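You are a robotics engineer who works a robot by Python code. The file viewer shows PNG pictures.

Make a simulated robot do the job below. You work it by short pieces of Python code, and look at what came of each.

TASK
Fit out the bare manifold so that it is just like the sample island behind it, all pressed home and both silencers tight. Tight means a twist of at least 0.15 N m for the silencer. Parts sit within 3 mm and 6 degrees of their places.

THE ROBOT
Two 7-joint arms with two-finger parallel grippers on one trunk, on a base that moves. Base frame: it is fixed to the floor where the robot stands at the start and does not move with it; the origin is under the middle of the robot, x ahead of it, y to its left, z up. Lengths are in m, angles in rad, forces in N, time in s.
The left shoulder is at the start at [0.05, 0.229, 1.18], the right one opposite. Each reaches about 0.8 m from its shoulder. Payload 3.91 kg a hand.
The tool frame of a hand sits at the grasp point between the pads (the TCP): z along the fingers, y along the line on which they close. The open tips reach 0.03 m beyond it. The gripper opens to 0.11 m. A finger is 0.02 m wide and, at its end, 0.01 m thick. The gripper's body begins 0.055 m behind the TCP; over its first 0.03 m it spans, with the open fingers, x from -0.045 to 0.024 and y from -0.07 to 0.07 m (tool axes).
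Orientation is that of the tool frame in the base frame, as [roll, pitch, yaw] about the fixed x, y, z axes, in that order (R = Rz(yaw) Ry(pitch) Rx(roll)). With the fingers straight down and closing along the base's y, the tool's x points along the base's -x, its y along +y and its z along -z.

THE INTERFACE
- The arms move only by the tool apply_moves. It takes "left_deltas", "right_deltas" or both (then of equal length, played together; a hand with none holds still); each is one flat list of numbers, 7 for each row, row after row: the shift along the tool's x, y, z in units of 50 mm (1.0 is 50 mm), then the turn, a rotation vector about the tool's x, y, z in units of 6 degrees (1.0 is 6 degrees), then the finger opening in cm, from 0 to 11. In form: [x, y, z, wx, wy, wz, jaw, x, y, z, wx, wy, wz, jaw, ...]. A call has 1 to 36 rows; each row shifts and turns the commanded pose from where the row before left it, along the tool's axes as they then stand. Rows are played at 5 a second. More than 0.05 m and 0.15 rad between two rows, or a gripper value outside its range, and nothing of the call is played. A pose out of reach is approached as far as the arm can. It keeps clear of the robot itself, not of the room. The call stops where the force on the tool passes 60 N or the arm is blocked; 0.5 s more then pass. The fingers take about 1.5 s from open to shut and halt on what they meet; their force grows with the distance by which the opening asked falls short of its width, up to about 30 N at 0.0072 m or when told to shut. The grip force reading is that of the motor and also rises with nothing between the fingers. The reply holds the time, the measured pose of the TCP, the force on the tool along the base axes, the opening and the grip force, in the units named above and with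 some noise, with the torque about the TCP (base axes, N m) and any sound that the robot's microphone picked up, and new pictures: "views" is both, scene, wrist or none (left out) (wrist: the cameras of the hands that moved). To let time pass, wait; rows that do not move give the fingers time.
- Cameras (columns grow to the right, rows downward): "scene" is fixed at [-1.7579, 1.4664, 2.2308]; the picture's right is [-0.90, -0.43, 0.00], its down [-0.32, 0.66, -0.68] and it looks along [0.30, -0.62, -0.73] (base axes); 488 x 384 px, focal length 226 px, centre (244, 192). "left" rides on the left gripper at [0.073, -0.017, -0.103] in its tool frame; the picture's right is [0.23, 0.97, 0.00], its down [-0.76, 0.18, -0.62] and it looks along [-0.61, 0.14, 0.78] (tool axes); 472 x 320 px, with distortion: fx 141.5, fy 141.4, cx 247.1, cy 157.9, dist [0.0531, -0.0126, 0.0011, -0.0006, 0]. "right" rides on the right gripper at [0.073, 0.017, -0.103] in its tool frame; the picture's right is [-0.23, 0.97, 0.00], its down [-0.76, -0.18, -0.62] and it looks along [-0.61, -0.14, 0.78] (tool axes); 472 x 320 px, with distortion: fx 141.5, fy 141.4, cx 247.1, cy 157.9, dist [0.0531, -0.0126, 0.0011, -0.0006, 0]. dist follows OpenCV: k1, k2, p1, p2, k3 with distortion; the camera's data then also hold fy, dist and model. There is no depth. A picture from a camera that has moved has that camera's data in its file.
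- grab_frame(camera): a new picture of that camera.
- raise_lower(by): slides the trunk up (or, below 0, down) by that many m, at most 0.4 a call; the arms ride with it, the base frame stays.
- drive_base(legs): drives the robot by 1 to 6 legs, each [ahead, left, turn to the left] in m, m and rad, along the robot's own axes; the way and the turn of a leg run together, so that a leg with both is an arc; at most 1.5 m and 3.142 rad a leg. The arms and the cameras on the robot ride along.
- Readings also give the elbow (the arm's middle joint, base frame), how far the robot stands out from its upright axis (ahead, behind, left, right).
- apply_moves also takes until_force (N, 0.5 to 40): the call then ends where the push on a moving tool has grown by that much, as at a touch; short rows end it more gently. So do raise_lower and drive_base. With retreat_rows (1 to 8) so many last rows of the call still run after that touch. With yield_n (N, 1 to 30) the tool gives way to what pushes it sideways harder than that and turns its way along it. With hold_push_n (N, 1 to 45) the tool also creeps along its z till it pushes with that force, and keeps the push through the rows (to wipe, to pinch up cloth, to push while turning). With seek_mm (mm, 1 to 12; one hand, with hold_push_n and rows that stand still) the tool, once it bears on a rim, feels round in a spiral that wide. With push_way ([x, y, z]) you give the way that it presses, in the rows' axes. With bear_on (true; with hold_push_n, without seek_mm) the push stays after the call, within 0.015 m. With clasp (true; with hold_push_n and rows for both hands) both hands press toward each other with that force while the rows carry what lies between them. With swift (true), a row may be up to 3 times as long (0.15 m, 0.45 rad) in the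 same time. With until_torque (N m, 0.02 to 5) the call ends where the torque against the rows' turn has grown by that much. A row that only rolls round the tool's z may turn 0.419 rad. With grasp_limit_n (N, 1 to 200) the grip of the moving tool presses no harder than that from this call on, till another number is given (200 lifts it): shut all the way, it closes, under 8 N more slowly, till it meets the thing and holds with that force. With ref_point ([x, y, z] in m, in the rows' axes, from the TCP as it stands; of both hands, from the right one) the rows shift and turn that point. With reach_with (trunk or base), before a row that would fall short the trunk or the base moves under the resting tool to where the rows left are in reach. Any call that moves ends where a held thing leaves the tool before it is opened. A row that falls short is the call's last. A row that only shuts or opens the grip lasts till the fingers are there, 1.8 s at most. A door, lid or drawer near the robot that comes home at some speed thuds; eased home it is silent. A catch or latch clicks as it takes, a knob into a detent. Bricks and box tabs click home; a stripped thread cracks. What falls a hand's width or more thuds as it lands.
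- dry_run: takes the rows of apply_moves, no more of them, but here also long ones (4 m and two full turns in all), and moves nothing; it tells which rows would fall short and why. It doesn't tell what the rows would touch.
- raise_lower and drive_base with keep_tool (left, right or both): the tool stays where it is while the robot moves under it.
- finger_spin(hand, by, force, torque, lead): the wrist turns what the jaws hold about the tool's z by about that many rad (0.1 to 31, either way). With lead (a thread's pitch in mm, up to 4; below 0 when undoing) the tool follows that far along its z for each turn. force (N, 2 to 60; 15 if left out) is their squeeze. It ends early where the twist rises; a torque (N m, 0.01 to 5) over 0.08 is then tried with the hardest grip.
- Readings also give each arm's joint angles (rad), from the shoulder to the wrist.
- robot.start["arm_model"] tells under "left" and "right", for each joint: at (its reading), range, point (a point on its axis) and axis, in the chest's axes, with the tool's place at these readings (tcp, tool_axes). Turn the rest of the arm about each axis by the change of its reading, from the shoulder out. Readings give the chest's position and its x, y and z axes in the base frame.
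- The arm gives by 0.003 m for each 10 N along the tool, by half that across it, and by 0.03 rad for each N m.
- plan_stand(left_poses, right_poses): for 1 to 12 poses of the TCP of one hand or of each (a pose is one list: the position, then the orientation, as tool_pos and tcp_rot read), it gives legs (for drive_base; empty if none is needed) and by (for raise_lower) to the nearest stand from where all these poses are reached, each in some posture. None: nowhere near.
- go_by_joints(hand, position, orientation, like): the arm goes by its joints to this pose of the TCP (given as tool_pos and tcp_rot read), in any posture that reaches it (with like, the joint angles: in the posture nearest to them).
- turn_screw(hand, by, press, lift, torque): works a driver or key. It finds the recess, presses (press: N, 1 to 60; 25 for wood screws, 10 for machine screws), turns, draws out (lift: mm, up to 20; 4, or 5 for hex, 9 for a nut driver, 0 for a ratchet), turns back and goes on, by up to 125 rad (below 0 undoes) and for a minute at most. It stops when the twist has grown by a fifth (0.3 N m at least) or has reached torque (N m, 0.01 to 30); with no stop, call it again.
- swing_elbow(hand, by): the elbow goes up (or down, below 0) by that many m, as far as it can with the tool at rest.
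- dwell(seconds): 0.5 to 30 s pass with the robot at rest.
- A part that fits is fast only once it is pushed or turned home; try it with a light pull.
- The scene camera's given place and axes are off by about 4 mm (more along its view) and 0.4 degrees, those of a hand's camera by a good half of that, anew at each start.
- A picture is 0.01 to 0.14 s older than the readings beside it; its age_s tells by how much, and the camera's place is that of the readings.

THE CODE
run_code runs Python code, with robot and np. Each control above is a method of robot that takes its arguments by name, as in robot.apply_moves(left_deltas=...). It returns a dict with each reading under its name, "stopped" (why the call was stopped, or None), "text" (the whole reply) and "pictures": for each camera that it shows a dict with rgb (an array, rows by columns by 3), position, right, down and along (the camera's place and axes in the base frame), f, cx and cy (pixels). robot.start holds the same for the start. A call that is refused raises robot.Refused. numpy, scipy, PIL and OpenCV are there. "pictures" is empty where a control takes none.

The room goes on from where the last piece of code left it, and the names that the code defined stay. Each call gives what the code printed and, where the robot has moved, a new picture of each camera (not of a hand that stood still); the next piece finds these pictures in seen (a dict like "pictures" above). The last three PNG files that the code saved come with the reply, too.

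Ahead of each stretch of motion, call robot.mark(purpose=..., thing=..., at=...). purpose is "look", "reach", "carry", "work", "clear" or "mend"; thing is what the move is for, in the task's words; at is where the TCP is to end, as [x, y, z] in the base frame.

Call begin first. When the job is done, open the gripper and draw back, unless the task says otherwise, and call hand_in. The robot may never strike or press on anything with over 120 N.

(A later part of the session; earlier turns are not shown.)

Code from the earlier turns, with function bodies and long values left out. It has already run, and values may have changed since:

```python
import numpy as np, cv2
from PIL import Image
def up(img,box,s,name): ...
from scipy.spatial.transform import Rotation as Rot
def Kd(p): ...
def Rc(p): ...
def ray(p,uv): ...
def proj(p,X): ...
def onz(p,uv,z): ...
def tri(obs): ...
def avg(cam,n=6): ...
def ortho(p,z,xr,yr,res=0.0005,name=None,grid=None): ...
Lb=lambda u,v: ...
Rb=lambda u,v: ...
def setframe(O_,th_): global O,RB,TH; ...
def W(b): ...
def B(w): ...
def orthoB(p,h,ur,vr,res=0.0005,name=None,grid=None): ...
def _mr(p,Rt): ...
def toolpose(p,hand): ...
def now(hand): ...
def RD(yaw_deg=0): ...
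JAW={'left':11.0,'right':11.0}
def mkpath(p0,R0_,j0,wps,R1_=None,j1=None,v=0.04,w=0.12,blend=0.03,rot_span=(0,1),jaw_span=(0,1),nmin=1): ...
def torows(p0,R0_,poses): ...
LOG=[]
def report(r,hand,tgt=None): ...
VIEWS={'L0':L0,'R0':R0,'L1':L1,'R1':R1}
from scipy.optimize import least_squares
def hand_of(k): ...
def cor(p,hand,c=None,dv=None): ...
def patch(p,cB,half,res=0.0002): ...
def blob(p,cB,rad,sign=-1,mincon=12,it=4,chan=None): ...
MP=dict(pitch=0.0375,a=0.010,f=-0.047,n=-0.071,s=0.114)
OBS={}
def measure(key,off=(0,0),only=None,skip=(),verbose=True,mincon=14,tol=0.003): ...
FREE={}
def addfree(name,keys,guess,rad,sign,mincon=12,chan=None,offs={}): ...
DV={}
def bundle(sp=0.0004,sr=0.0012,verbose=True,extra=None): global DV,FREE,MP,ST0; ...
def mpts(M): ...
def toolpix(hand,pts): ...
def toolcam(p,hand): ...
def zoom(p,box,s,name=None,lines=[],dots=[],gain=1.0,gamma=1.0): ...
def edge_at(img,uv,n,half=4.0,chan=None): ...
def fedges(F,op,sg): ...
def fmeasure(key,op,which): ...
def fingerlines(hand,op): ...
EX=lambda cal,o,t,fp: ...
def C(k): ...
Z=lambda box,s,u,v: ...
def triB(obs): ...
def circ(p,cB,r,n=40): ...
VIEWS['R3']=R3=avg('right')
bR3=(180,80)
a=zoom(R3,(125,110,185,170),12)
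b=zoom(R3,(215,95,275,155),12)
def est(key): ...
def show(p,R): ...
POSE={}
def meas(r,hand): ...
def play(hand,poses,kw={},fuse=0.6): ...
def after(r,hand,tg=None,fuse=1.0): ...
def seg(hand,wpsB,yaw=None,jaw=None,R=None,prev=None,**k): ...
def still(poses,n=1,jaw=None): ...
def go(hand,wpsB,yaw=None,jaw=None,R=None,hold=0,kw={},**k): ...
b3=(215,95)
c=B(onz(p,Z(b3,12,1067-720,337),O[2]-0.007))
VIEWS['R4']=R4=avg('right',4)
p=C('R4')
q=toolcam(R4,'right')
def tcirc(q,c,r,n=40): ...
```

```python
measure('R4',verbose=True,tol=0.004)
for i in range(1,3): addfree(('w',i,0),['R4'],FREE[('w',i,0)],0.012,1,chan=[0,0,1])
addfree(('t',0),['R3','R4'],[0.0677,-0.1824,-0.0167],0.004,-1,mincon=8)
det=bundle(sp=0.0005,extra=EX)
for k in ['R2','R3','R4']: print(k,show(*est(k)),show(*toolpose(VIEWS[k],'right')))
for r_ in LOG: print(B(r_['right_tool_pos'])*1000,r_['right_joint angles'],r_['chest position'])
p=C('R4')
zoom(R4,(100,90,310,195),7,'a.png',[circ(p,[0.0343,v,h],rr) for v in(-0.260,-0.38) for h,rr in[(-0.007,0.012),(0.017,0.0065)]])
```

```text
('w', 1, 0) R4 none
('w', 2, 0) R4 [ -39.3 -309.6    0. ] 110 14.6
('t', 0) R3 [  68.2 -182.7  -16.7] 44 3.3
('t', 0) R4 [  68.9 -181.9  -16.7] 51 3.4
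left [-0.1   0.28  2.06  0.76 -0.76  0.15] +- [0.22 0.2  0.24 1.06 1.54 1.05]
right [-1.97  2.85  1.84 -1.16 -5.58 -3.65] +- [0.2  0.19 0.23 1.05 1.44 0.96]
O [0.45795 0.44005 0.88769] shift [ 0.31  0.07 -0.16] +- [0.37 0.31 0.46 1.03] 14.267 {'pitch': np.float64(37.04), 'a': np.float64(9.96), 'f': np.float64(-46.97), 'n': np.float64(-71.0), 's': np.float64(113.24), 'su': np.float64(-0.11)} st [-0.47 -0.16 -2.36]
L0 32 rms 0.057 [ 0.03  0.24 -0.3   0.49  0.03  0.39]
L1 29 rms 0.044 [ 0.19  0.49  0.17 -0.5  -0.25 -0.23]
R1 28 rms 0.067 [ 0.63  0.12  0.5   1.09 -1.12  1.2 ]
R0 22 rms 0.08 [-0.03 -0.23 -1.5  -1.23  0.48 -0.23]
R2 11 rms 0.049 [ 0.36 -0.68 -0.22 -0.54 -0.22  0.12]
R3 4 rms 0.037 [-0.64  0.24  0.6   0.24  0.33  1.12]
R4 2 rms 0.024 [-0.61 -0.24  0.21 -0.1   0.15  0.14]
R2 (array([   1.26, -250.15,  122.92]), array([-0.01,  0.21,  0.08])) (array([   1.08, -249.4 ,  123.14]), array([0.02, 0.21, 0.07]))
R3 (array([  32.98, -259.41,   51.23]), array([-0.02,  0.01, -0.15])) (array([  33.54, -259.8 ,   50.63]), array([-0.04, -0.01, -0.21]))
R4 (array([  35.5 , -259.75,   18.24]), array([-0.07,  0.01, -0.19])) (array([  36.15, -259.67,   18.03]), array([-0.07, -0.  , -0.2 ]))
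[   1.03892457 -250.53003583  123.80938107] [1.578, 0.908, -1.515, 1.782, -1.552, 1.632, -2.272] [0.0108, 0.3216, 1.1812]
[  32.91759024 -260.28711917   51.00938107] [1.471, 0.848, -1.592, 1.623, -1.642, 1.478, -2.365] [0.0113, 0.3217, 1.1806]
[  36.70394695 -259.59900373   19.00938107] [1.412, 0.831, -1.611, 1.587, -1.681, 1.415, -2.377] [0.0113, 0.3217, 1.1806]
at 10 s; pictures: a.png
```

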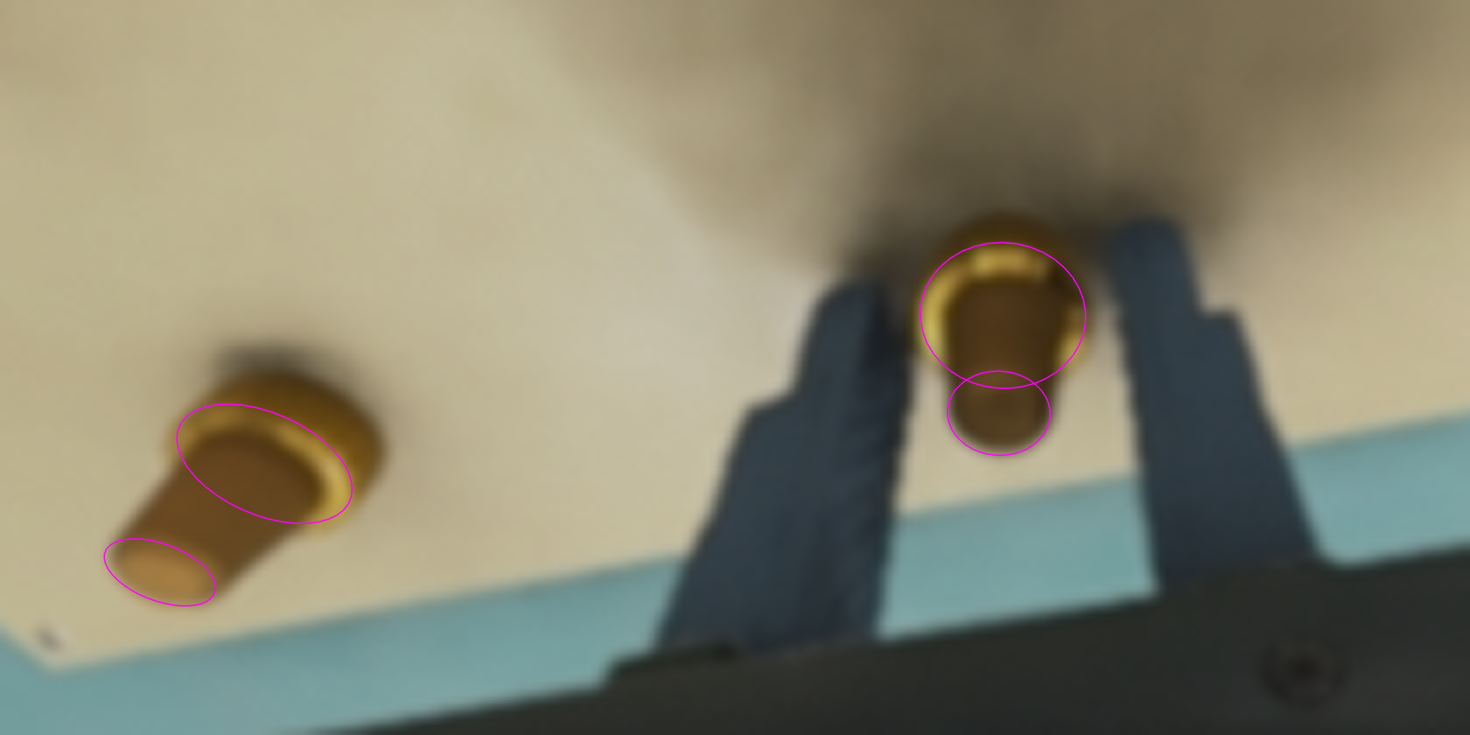

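```python
POSE['right']=est('R4')
ps=seg('right',[[0.0342,-0.260,0.016]],yaw=0,jaw=2.9,nmin=2)
ps=still(ps,1,jaw=0.0)
r=play('right',ps)
VIEWS['R5']=R5=avg('right',4)
q=toolcam(R5,'right')
zoom(R5,(190,90,310,185),10,'b.png',[tcirc(q,[0,0,0.023],0.012),tcirc(q,[0,0,-0.001],0.0065)])
```

```text
right t 10.6 stop: None meas [  33.56 -259.64   16.2 ] [0.02 0.06 0.15] F [ 0.8 -0.1  0.3] M [-0.04  0.   -0.01] open 0.0235 grip 30.5
   err [-0.64  0.36  0.2 ]
    ["right joints allow a turn about the tool's z of: [5.411, -0.524]"]
at 11 s; pictures: scene, right, b.png
```

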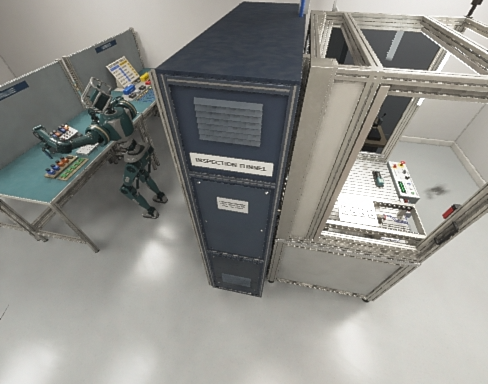

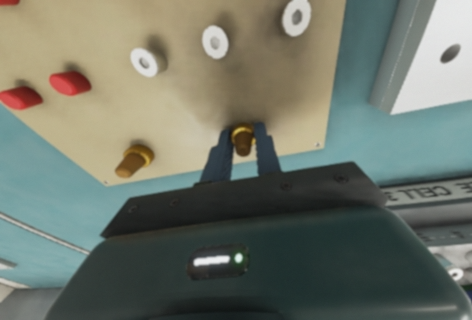

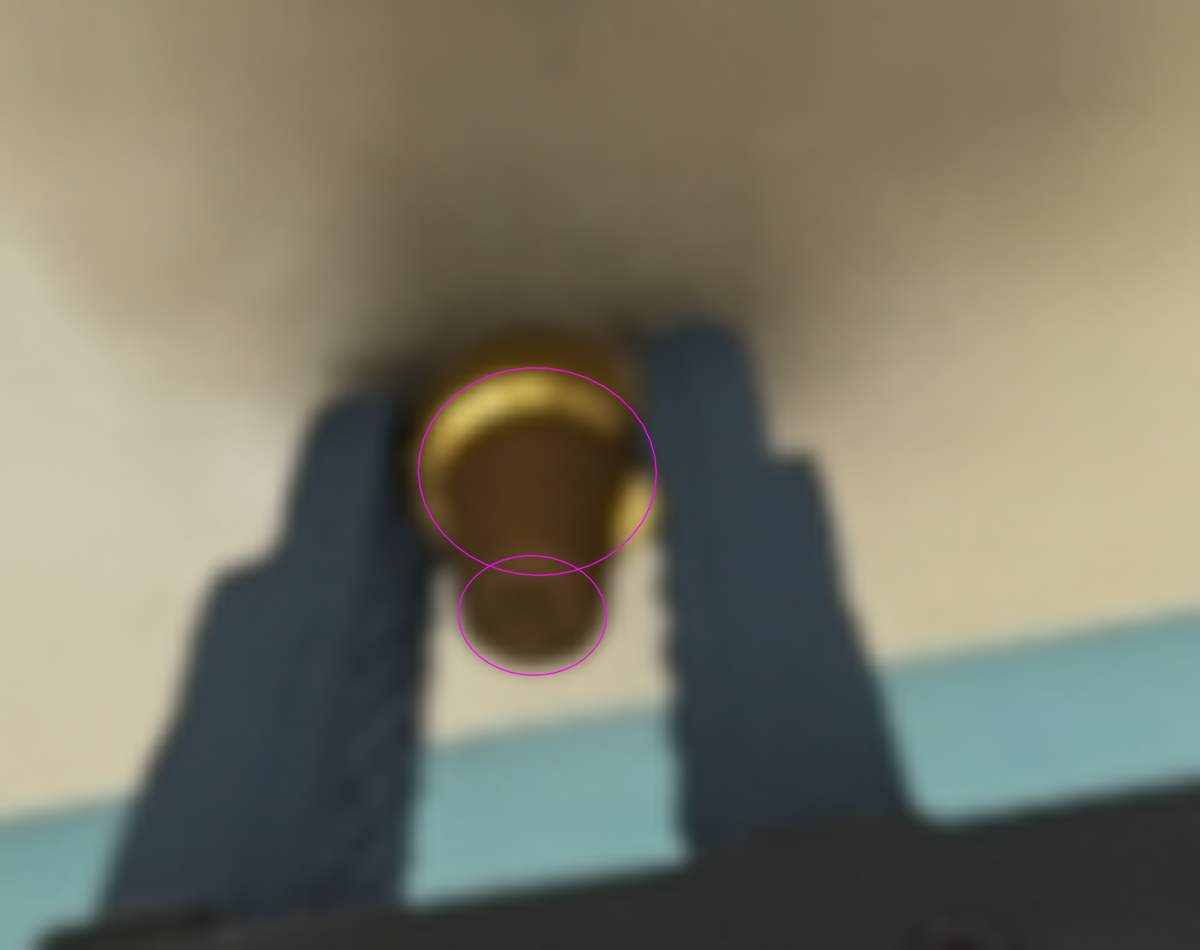

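```python
robot.mark(purpose='carry',thing='silencer',at=list(W([0,0.113,0.04])))
ps=seg('right',[[0.0342,-0.260,0.036]],v=0.015,nmin=2)
ps=seg('right',[[0.0342,-0.260,0.085],[0.0,0.113,0.085],[0,0.113,0.058]],yaw=0,prev=ps,v=0.045,blend=0.04)
r=play('right',ps)
VIEWS['R6']=R6=avg('right',4)
q=toolcam(R6,'right')
zoom(R6,(190,80,310,185),10,'b.png',[tcirc(q,[0,0,0.023],0.012),tcirc(q,[0,0,-0.001],0.0065),tcirc(q,[0,0,0.033],0.012)])
orthoB(C('R6'),0,(-0.1,0.06),(-0.15,0.3),0.0003,'a.png',0.02)
print(r['right_joint angles'])
```

```text
right t 14.4 stop: None meas [ -2.55 113.13  56.03] [0.03 0.04 0.18] F [-0.6  0.6 -0.2] M [-0.02 -0.    0.03] open 0.0235 grip 30.1
   err [-2.55  0.13 -1.97]
    ["right joints allow a turn about the tool's z of: [4.887, -1.047]"]
[1.485, -0.155, -1.602, 1.115, -1.639, 1.518, -1.874]
at 14 s; pictures: scene, right, b.png, a.png
```

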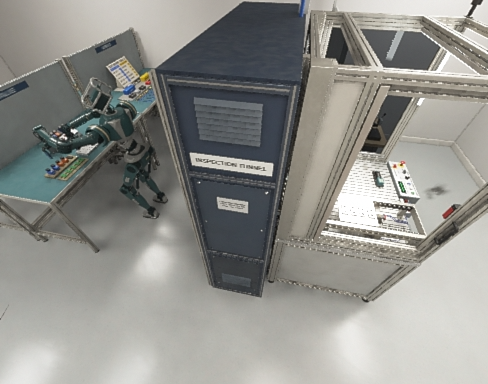

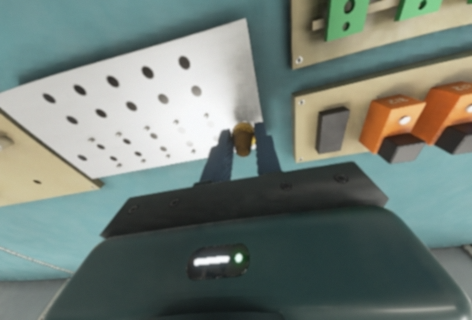

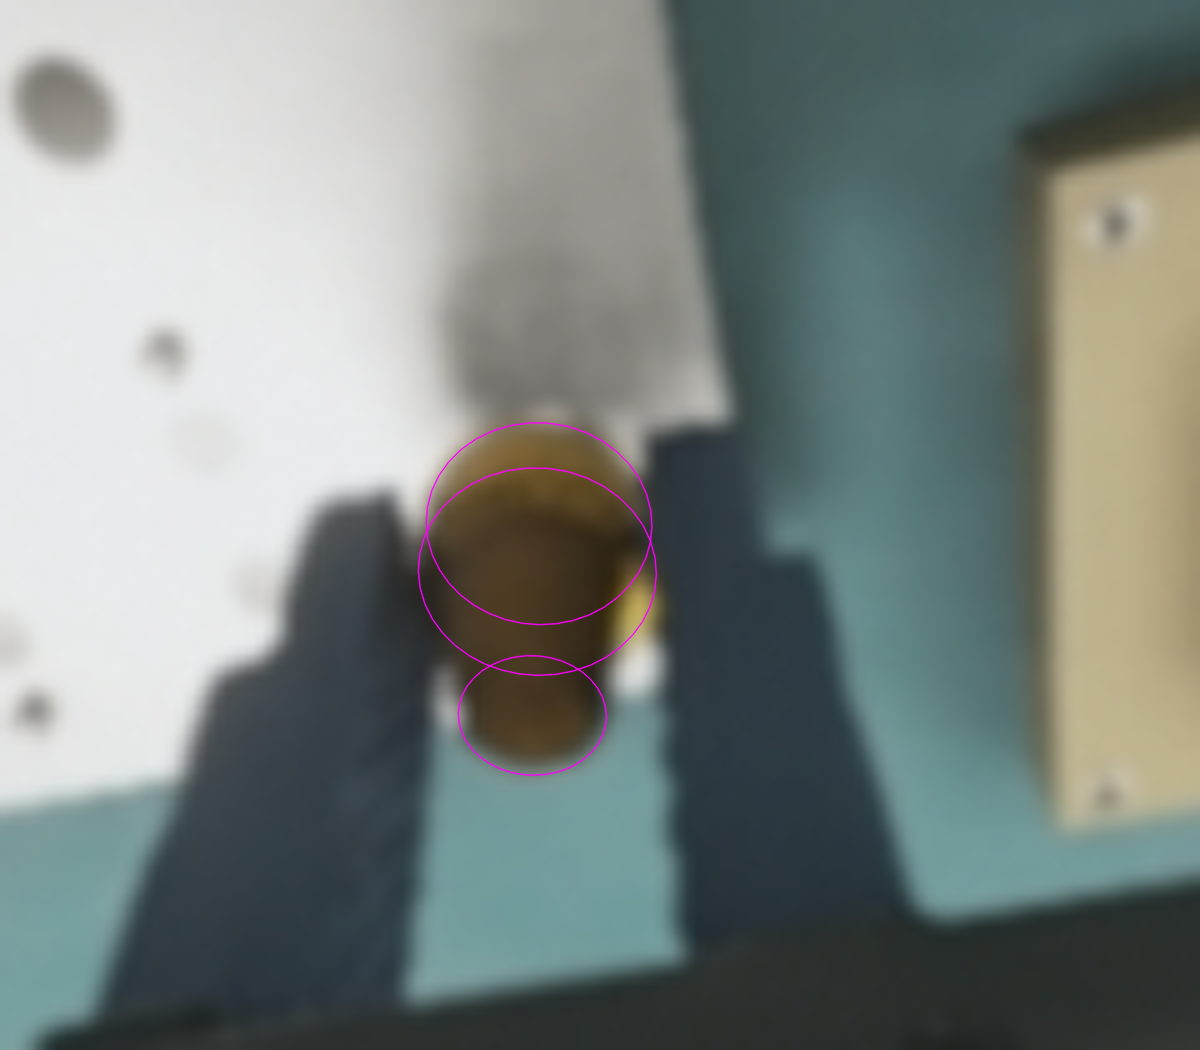

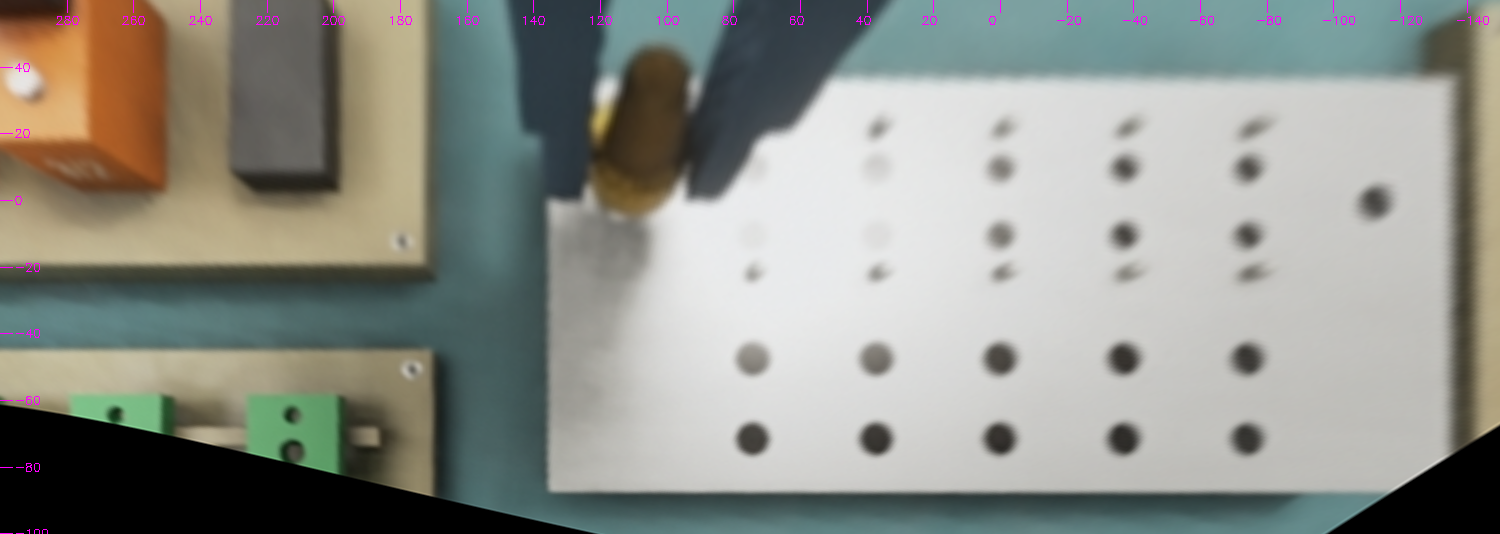

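```python
measure('R6',skip=[('a',2),('b',2),('s',1),('a',1),('b',1)],verbose=False)
det=bundle(sp=0.0005,extra=EX)
print(show(*est('R6')))
print([(n,e.round(2)) for n,e in zip(*det['R6'])])
Lx=avg('left',8); 
pl=cor(Lx,'left',dv=DV['L1'])
t,Rt=est('R6')
pts=[t+Rt@np.array([0,0,z]) for z in(0.023,0.033,0.043,0.053)]
uv=proj(pl,np.array(pts));print(uv)
c=uv[1].astype(int)
a=zoom(Lx,(c[0]-25,c[1]-25,c[0]+25,c[1]+25),14);b=zoom(Lx,(c[0]-25,c[1]-25,c[0]+25,c[1]+25),14,dots=uv)
Image.fromarray(np.hstack([a,b])).save('a.png')
zoom(R6,(0,100,110,210),8,'b.png')
```

```text
left [-0.16  0.35  2.    1.11 -0.15  0.37] +- [0.21 0.2  0.24 1.06 1.5  1.04]
right [-2.19  2.82  1.71 -1.25 -3.82 -3.87] +- [0.17 0.16 0.21 0.85 1.13 0.89]
O [0.45756 0.43994 0.88779] shift [-0.4  -0.01  0.1 ] +- [0.32 0.27 0.39 0.95] 14.283 {'pitch': np.float64(37.06), 'a': np.float64(9.96), 'f': np.float64(-46.99), 'n': np.float64(-70.92), 's': np.float64(113.11), 'su': np.float64(-0.01)} st [-0.43 -0.11 -2.77]
L0 32 rms 0.058 [-0.06  0.28 -0.23  0.62  0.14  0.33]
L1 29 rms 0.048 [ 0.04  0.5   0.06 -0.64 -0.31 -0.19]
R1 28 rms 0.067 [ 0.72  0.15  0.65  1.03 -1.48  1.1 ]
R0 22 rms 0.075 [ 0.07 -0.28 -1.32 -1.19  0.05 -0.38]
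R2 11 rms 0.064 [ 0.27 -0.69 -0.22 -0.47 -0.38  0.52]
R3 4 rms 0.034 [-0.83  0.27  0.67  0.32  0.37  1.28]
R4 2 rms 0.027 [-0.84 -0.21  0.23 -0.1   0.18  0.18]
R6 17 rms 0.127 [ 0.42 -0.08 -0.15 -0.33  0.89 -0.19]
(array([ -2.2 , 113.54,  56.1 ]), array([0.02, 0.01, 0.12]))
[(('a', -2), array([ 0.08, -0.02])), (('b', -2), array([ 0.08, -0.  ])), (('f', -2), array([-0.02, -0.05])), (('n', -2), array([0.06, 0.03])), (('a', -1), array([ 0.01, -0.1 ])), (('b', -1), array([ 0.04, -0.03])), (('f', -1), array([-0.04, -0.06])), (('n', -1), array([-0.  ,  0.03])), (('a', 0), array([ 0.08, -0.07])), (('b', 0), array([ 0.09, -0.07])), (('f', 0), array([-0.04, -0.03])), (('n', 0), array([-0.06, -0.02])), (('f', 1), array([0.1 , 0.12])), (('n', 1), array([-0.07, -0.01])), (('f', 2), array([0.05, 0.29])), (('n', 2), array([-0.1 , -0.03])), (('s', -1), array([-0.58,  0.13]))]
[[106.83695117 122.85508858]
 [110.2139553  120.99713313]
 [113.43196349 119.22613684]
 [116.50164917 117.53600026]]
at 14 s; pictures: a.png, b.png
```

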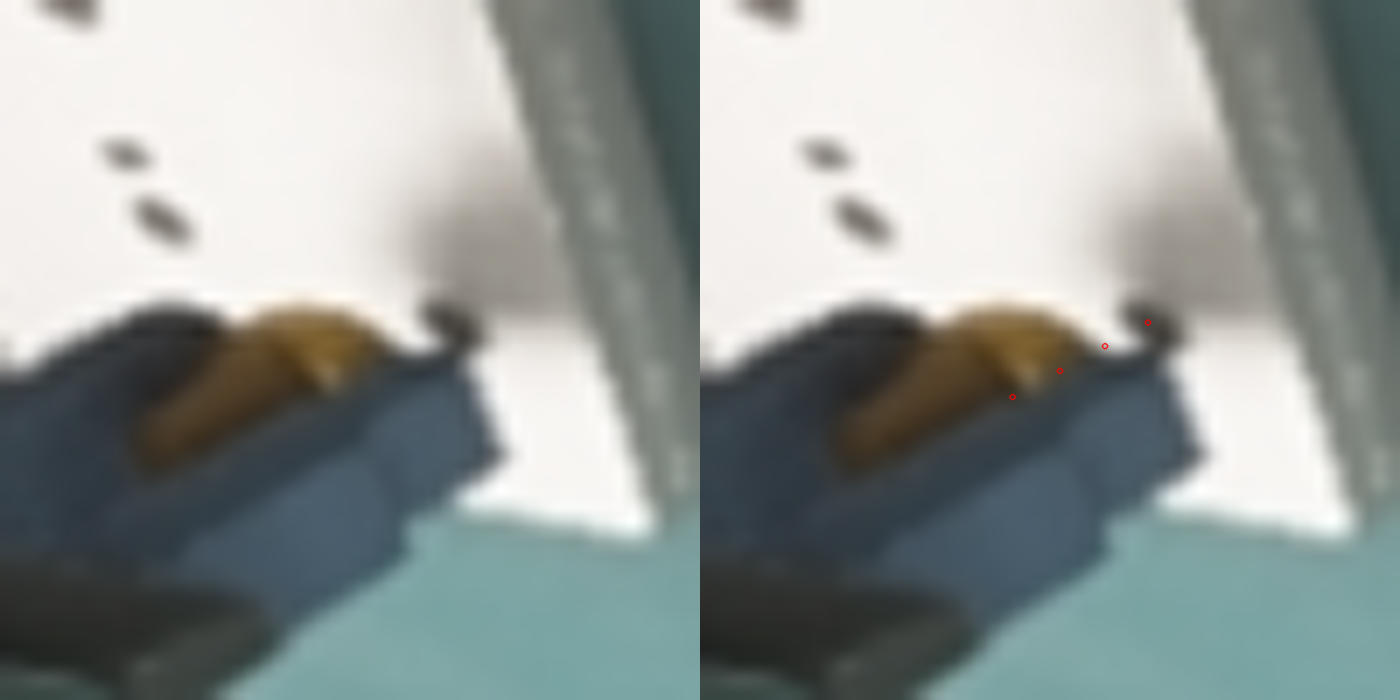

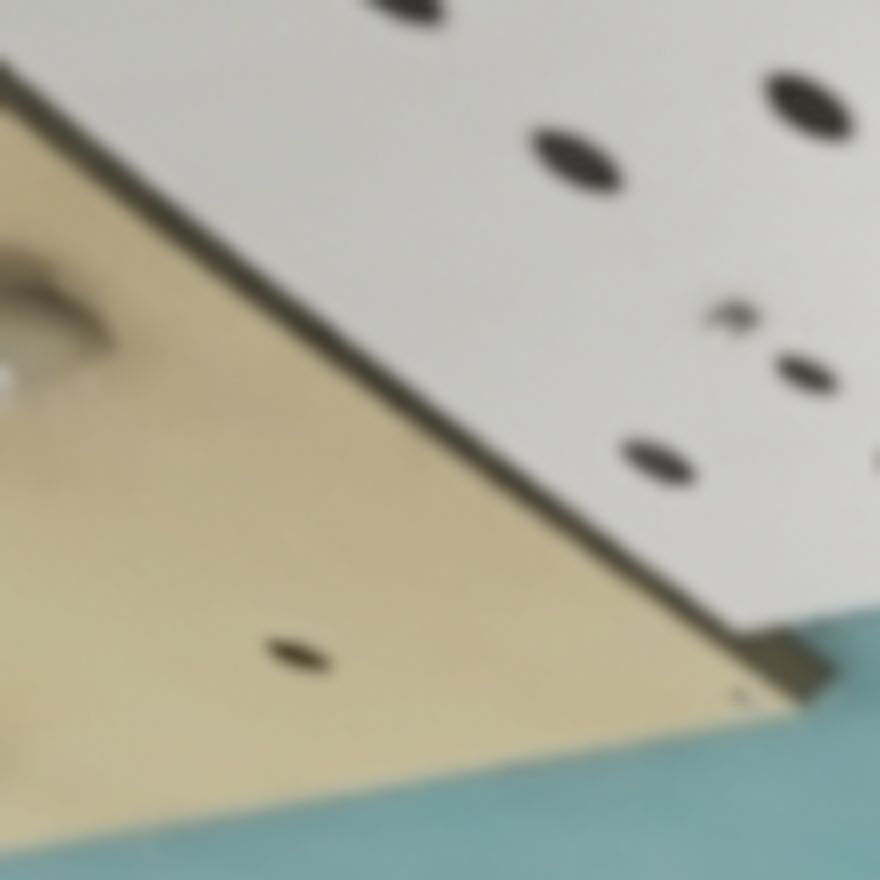

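```python
del OBS['R6'][('s',-1)],OBS['R6'][('f',2)]
det=bundle(sp=0.0005,extra=EX,verbose=False)
NV=[6]
def pnp(key,sp=0.0005,sr=0.0012,verbose=True):
    h=hand_of(key);pts=mpts(MP);pts.update(FREE)
    ns=[n for n in OBS[key] if n in pts]
    if not ns: DV[key]=np.zeros(6); return est(key)
    X=W(np.array([pts[n] for n in ns]));uv=np.array([OBS[key][n] for n in ns])
    f=lambda dv:np.r_[((proj(cor(VIEWS[key],h,dv=dv),X)-uv)/0.12).ravel(),dv[:3]/sp,dv[3:]/sr]
    s=least_squares(f,np.zeros(6),x_scale=1e-3,loss='soft_l1',f_scale=1.5)
    DV[key]=s.x;e=s.fun[:-6].reshape(-1,2)*0.12
    bad=[n for n,x in zip(ns,e) if np.linalg.norm(x)>0.4]
    if bad:
        for n in bad: del OBS[key][n]
        if verbose: print('  drop',bad)
        return pnp(key,sp,sr,verbose)
    if verbose: print(key,len(ns),'pts rms',np.sqrt((e**2).mean()).round(3),'dv',(s.x*1000).round(2),'pose',*show(*est(key)))
    return est(key)
COVERED=set()
def snap(hand,n=4):
    NV[0]+=1;key=('L' if hand=='left' else 'R')+str(NV[0]);VIEWS[key]=avg(hand,n);return key
def locate(hand,skip=(),mincon=40):
    key=snap(hand)
    measure(key,skip=set(skip)|COVERED,verbose=False,mincon=mincon)
    POSE[hand]=pnp(key);return key
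POSE['right']=est('R6')
r=go('right',[[0.0,0.1131,0.046]],yaw=0,nmin=3,hold=1)
k=locate('right',skip=[('a',2),('b',2),('s',1)])
```

```text
right t 15.3 stop: None meas [  1.01 112.14  45.95] [0.02 0.07 0.14] F [-0.5  0.4 -0.8] M [-0.03  0.02  0.02] open 0.0235 grip 30.1
   err [ 1.01 -0.96 -0.05]
    ["right joints allow a turn about the tool's z of: [4.887, -1.047]"]
  drop [('s', -1)]
R7 15 pts rms 0.083 dv [-0.45  0.37 -1.27  1.35  1.72  1.52] pose [  0.43 112.89  45.81] [0.1  0.09 0.12]
at 15 s; pictures: scene, right
```

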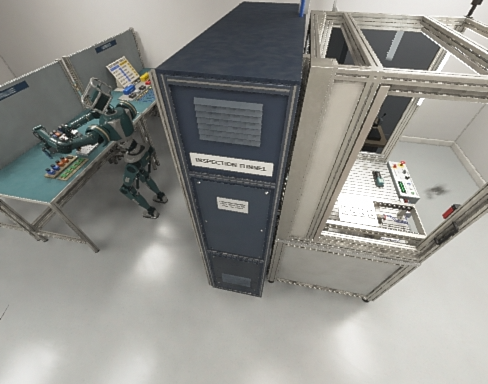

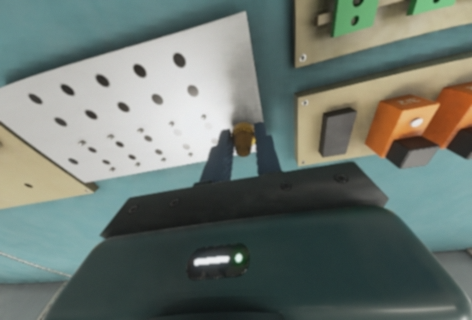

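```python
def lin(hand,toB,step=0.002,jaw=None,prev=None,R=None):
    p0,R0_,j0=prev[-1] if prev else (*POSE[hand],JAW[hand])
    p1=W(toB);n=max(1,int(np.ceil(np.linalg.norm(p1-p0)/step)))
    return (list(prev) if prev else [])+[(p0+(p1-p0)*(i+1)/n,R0_ if R is None else R,j0 if jaw is None else jaw) for i in range(n)]
robot.mark(purpose='carry',thing='silencer',at=list(W([0,0.113,0.036])))
r=play('right',lin('right',[0.0003,0.113,0.032],0.0015),kw=dict(until_force=4))
k=locate('right',skip=[('a',2),('b',2),('s',1)])
q=toolcam(VIEWS[k],'right')
zoom(VIEWS[k],(190,80,310,185),10,'b.png',[tcirc(q,[0,0,0.023],0.012),tcirc(q,[0,0,-0.001],0.0065),tcirc(q,[0,0,0.033],0.012)])
```

```text
right t 16.9 stop: stopped in row 6 (right hand): the force on the tool changed by as much as was asked; the commanded pose now lies on the row's line, as far along as the tool got meas [  1.86 111.81  41.13] [ 0.05 -0.01  0.2 ] F [0.3 0.5 0. ] M [-0.02  0.    0.06] open 0.0235 grip 30.3
   err [ 1.56 -1.19  9.13]
    ["right joints allow a turn about the tool's z of: [4.887, -1.047]", "stopped in row 6 (right hand): the force on the tool changed by as much as was asked; the commanded pose now lies on the row's line, as far along as the tool got"]
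  drop [('f', 2), ('s', -1)]
R8 16 pts rms 0.078 dv [-0.03 -0.85 -0.49 -0.33  2.05 -0.65] pose [  1.18 112.45  40.66] [ 0.07 -0.01  0.17]
at 17 s; pictures: scene, right, b.png
```

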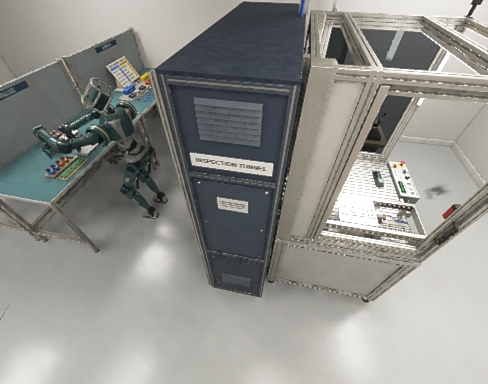

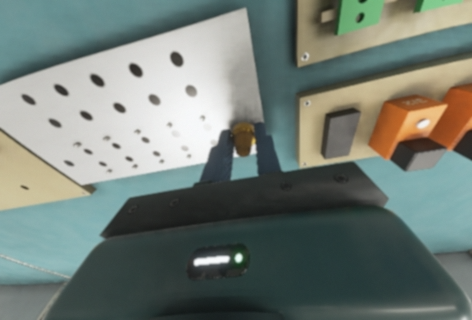

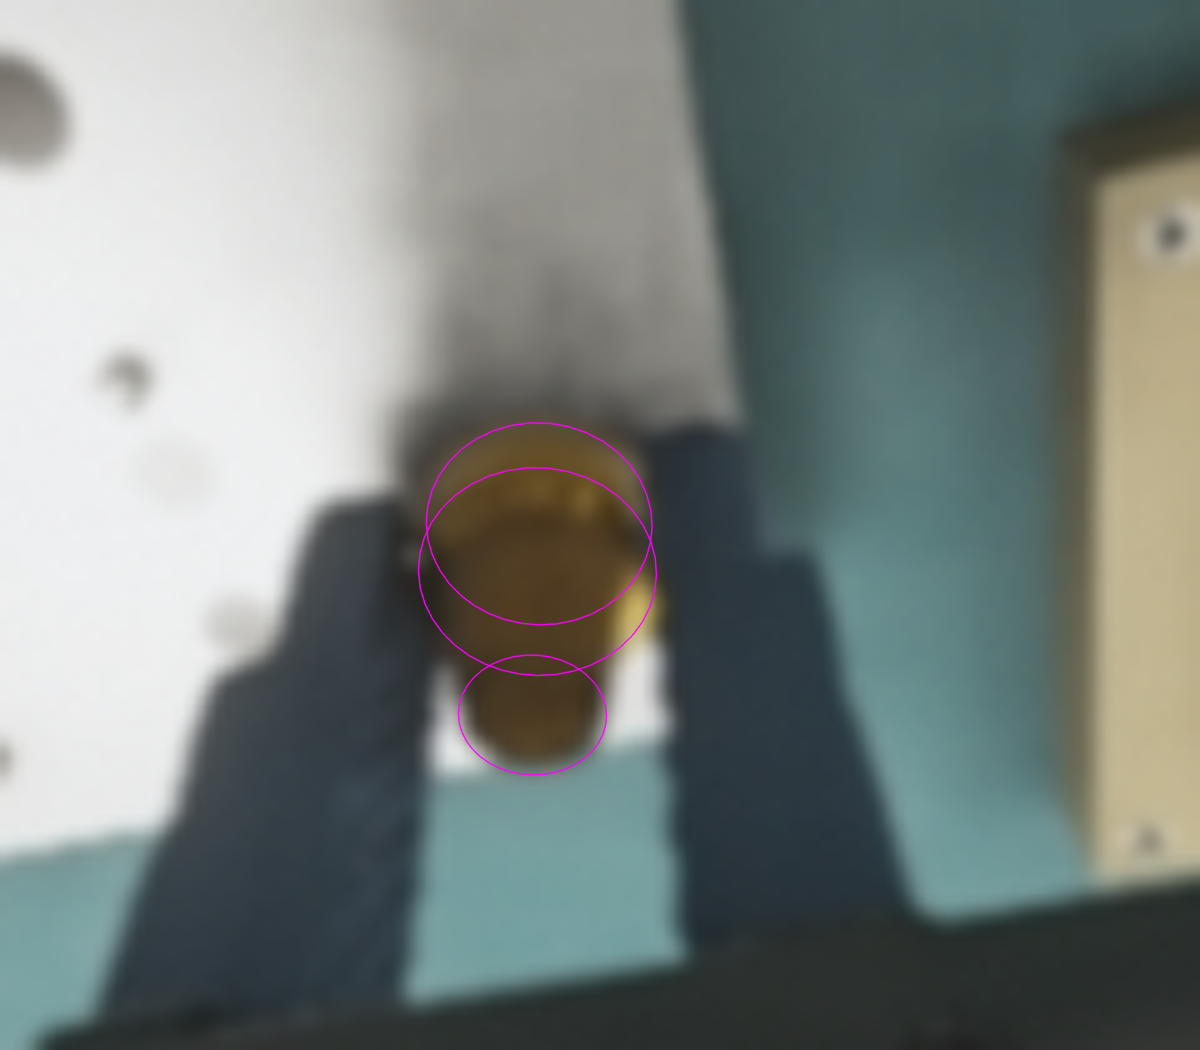

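```python
h=B(POSE['right'][0])[2]
ps=still(lin('right',[0.0001,0.1132,h],0.0005),3)
r=play('right',ps,kw=dict(hold_push_n=4))
k=locate('right',skip=[('a',2),('b',2),('s',1),('s',-1),('f',2)])
```

```text
right t 18.3 stop: None meas [  1.34 113.28  39.99] [ 0.34 -0.34 -0.33] F [2.2 2.9 3.2] M [0.1  0.11 0.01] open 0.0234 grip 29.6
   err [ 1.24  0.08 -0.67]
    ["right joints allow a turn about the tool's z of: [4.887, -1.047]"]
R9 16 pts rms 0.073 dv [-1.59 -0.36 -1.06 -0.08  0.86  1.82] pose [  0.46 113.23  39.31] [ 0.36 -0.24 -0.3 ]
at 18 s; pictures: scene
```

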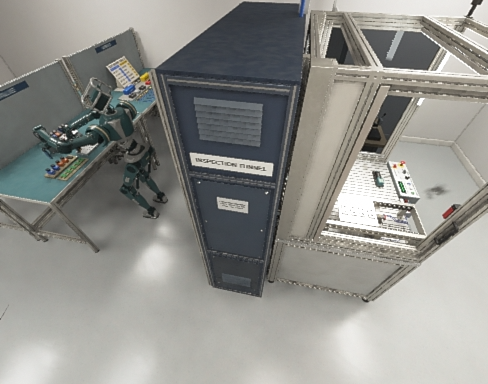

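```python
robot.mark(purpose='work',thing='silencer',at=list(W([0,0.113,0.033])))
h0=B(POSE['right'][0])[2]
rows=[]
for a in [2,3.5]+[3.9]*8+[3.3,2]: rows+=[0,0,0,0,0,a,0]
r=robot.apply_moves(right_deltas=rows,hold_push_n=3,until_torque=0.15)
after(r,'right');print(r['right_joint angles'])
k=snap('right');measure(k,verbose=True,skip=[('s',1)],mincon=40)
zoom(VIEWS[k],(190,80,310,185),8,'b.png')
```

```text
right t 21.4 stop: None meas [  0.78 114.22  38.83] [-9.0000e-02 -2.0000e-01  1.0783e+02] F [0.3 4.  1.3] M [-0.01  0.    0.03] open 0.0234 grip 29.5
    ["right joints allow a turn about the tool's z of: [0.524, -5.411]"]
[1.384, -0.161, -1.513, 1.098, -1.775, 1.559, 2.508]
R10 ('a', 1) [0.62 1.34] 159 7.7
R10 ('b', 1) [0.55 1.42] 166 7.5
R10 ('f', 1) [0.33 1.54] 142 9.3
R10 ('n', 1) [0.16 1.61] 156 9.1
R10 ('a', 2) [0.9 1.4] 163 7.1
R10 ('b', 2) [0.71 1.52] 161 7.0
R10 ('f', 2) [0.55 1.66] 138 9.2
R10 ('n', 2) [0.36 1.67] 136 9.1
at 21 s; pictures: scene, right, b.png
```

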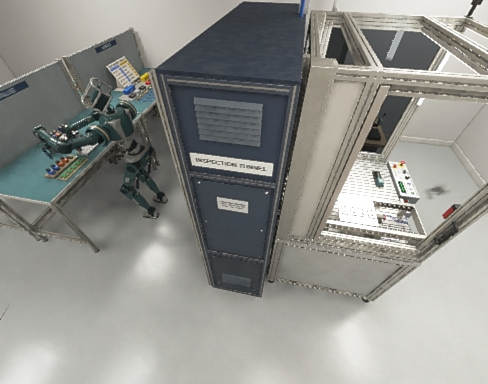

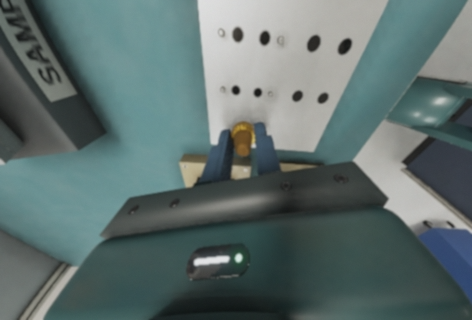

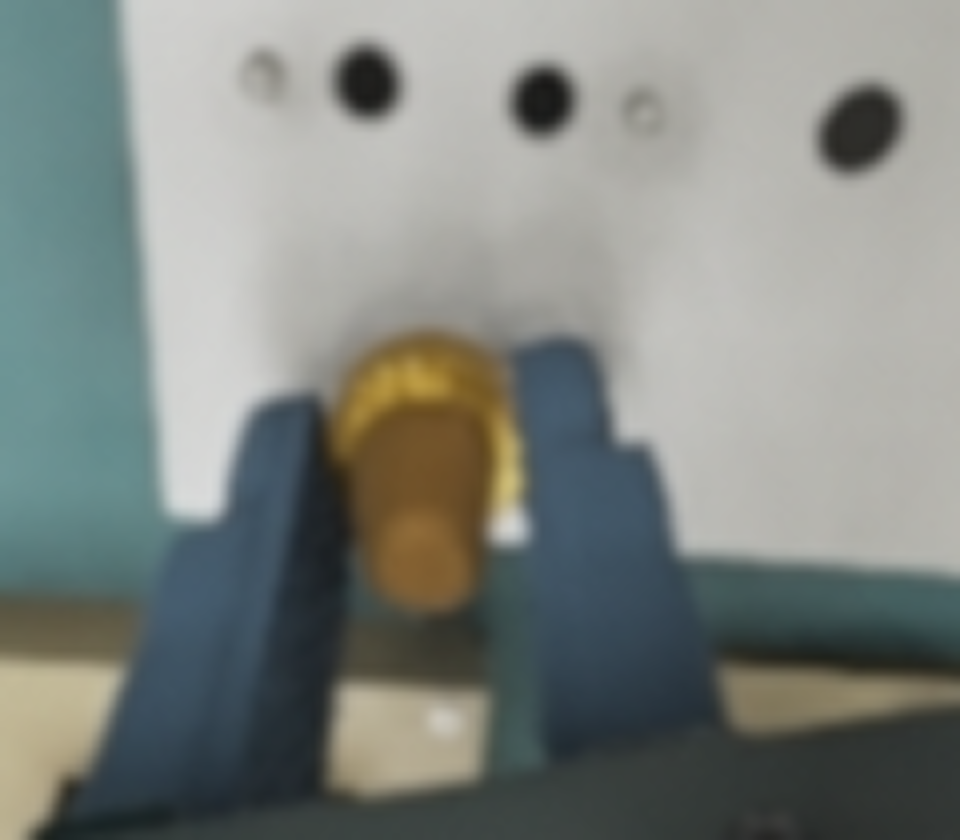

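```python
det=bundle(sp=0.0005,extra=EX)
for k in ['R6','R7','R8','R9','R10']: print(k,show(*est(k)))
print([ (B(x['right_tool_pos'])*1000).round(1) for x in LOG[-5:]])
```

```text
left [-0.06  0.36  1.96  0.93 -0.79  0.73] +- [0.21 0.2  0.24 1.07 1.47 1.04]
right [-2.36  2.76  1.61 -1.89 -2.35 -3.81] +- [0.14 0.13 0.2  0.67 0.74 0.83]
O [0.4578  0.44019 0.88826] shift [0.25 0.15 0.47] +- [0.24 0.21 0.32 0.86] 14.219 {'pitch': np.float64(37.04), 'a': np.float64(9.99), 'f': np.float64(-46.99), 'n': np.float64(-70.94), 's': np.float64(113.24), 'su': np.float64(-0.11)} st [-0.72 -0.38 -2.62]
L0 32 rms 0.056 [-0.21  0.2   0.04  0.91  0.29  0.3 ]
L1 29 rms 0.045 [ 0.34  0.76  0.32 -0.65 -0.58 -0.38]
R1 28 rms 0.066 [ 1.04  0.35  1.06  1.15 -2.8   0.72]
R0 22 rms 0.076 [ 0.22 -0.2  -1.13 -1.31 -0.46 -0.68]
R2 11 rms 0.058 [ 0.45 -0.48 -0.01 -0.21 -0.51 -0.23]
R3 4 rms 0.034 [-0.77  0.46  0.79  0.44  0.37  0.95]
R4 2 rms 0.025 [-0.86 -0.09  0.21 -0.08  0.18  0.24]
R6 15 rms 0.051 [ 0.73  0.15  0.32 -0.2   0.42 -0.65]
R7 15 rms 0.079 [-0.13  0.58 -0.79  1.41  1.03  0.7 ]
R8 16 rms 0.07 [ 0.3  -0.65 -0.1  -0.67  1.24 -1.49]
R9 16 rms 0.066 [-1.27 -0.16 -0.64 -0.32  0.11  1.  ]
R10 8 rms 0.074 [-0.16 -1.28 -0.18  0.45 -0.44  2.11]
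R6 (array([ -2.26, 113.5 ,  56.11]), array([ 0.02, -0.01,  0.16]))
R7 (array([  0.42, 112.87,  45.82]), array([0.1 , 0.05, 0.13]))
R8 (array([  1.19, 112.43,  40.59]), array([ 0.04, -0.05,  0.18]))
R9 (array([  0.46, 113.21,  39.26]), array([ 0.34, -0.27, -0.29]))
R10 (array([ -0.17, 113.38,  38.01]), array([ -0.13,  -0.18, 108.05]))
[array([ -2.1, 112.4,  55.1]), array([  0.9, 111.7,  44.3]), array([  1.9, 110.2,  40.6]), array([  0.2, 113.2,  39.1]), array([  0.5, 113.6,  38.5])]
at 21 s; pictures: none, as the robot has not moved
```

```python
robot.mark(purpose='work',thing='silencer',at=list(W([0,0.113,0.033])))
r=robot.finger_spin(hand='right',by=18.0,force=20,torque=0.25,lead=1.7)
after(r,'right');print(r['right_joint angles'])
JAW['right']=r['right_opening']*100
k=snap('right');measure(k,verbose=False,skip=[('s',1)],mincon=40);POSE['right']=pnp(k)
q=toolcam(VIEWS[k],'right');p=C(k)
zoom(VIEWS[k],(190,80,310,185),10,'b.png',[circ(p,[0,0.1132,0.010],0.012),circ(p,[0,0.1132,0.0],0.012),circ(p,[0,0.1132,0.0335],0.0065)])
```

```text
right t 85.7 stop: None meas [ -0.63 112.94  33.37] [  0.69   0.42 155.96] F [ 1.2 -0.5  0.6] M [-0.    0.02 -0.01] open 0.0379 grip 0.0
    ['fingers rolled: 17.994', 'strokes: 7']
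[1.482, -0.176, -1.679, 1.08, -1.611, 1.461, 1.679]
R11 14 pts rms 0.039 dv [ 0.23 -0.31 -0.2   0.54  0.34  1.46] pose [6.000e-02 1.133e+02 3.319e+01] [  0.63   0.42 155.96]
at 86 s; pictures: scene, right, b.png
```

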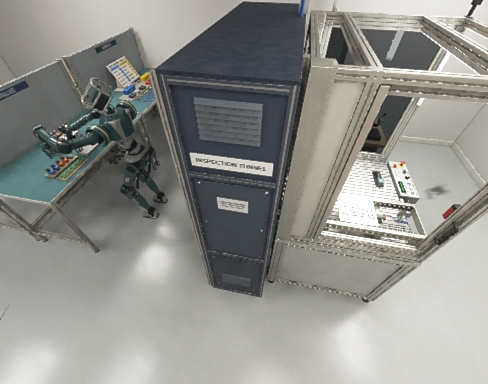

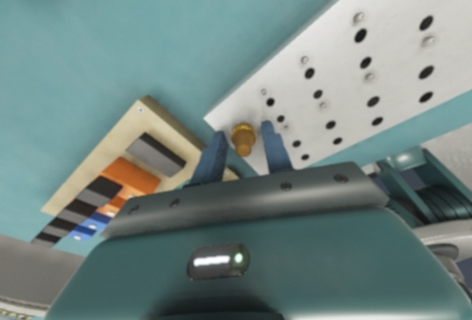

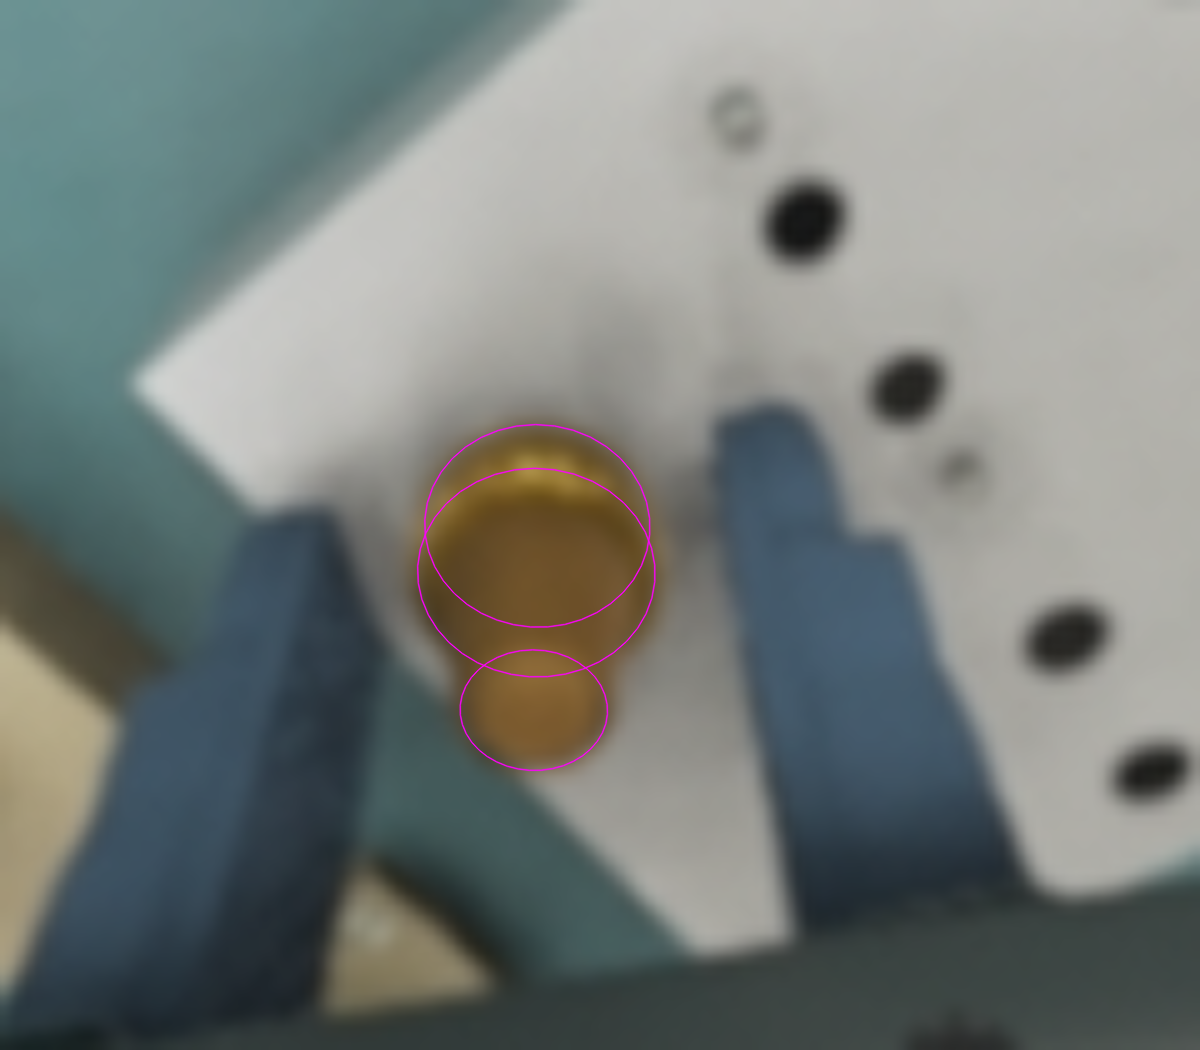

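```python
r=robot.finger_spin(hand='right',by=10.0,force=20,torque=0.25,lead=1.0)
after(r,'right');print(r['right_joint angles'])
JAW['right']=r['right_opening']*100
k=snap('right');measure(k,verbose=False,skip=[('s',1)],mincon=40);POSE['right']=pnp(k)
q=toolcam(VIEWS[k],'right');p=C(k)
zoom(VIEWS[k],(190,80,310,185),10,'b.png',[circ(p,[0,0.1132,0.010],0.012),circ(p,[0,0.1132,0.0],0.012),circ(p,[0,0.1132,0.0335],0.0065)])
```

```text
right t 107.8 stop: the twist at the wrist rose to the torque asked for meas [ -0.62 113.62  32.77] [   0.37   -0.39 -125.98] F [-0.2  0.  -0.2] M [-0.01 -0.01  0.02] open 0.0379 grip 0.0
    ['fingers rolled: 2.251', 'strokes: 3', 'stopped: the twist at the wrist rose to the torque asked for']
[1.491, -0.176, -1.696, 1.079, -1.592, 1.443, 0.314]
R12 3 pts rms 0.142 dv [ 0.83 -0.18 -1.05  0.16  0.16  0.19] pose [  0.39 113.47  31.83] [   0.35   -0.43 -126.04]
at 108 s; pictures: scene, right, b.png
```

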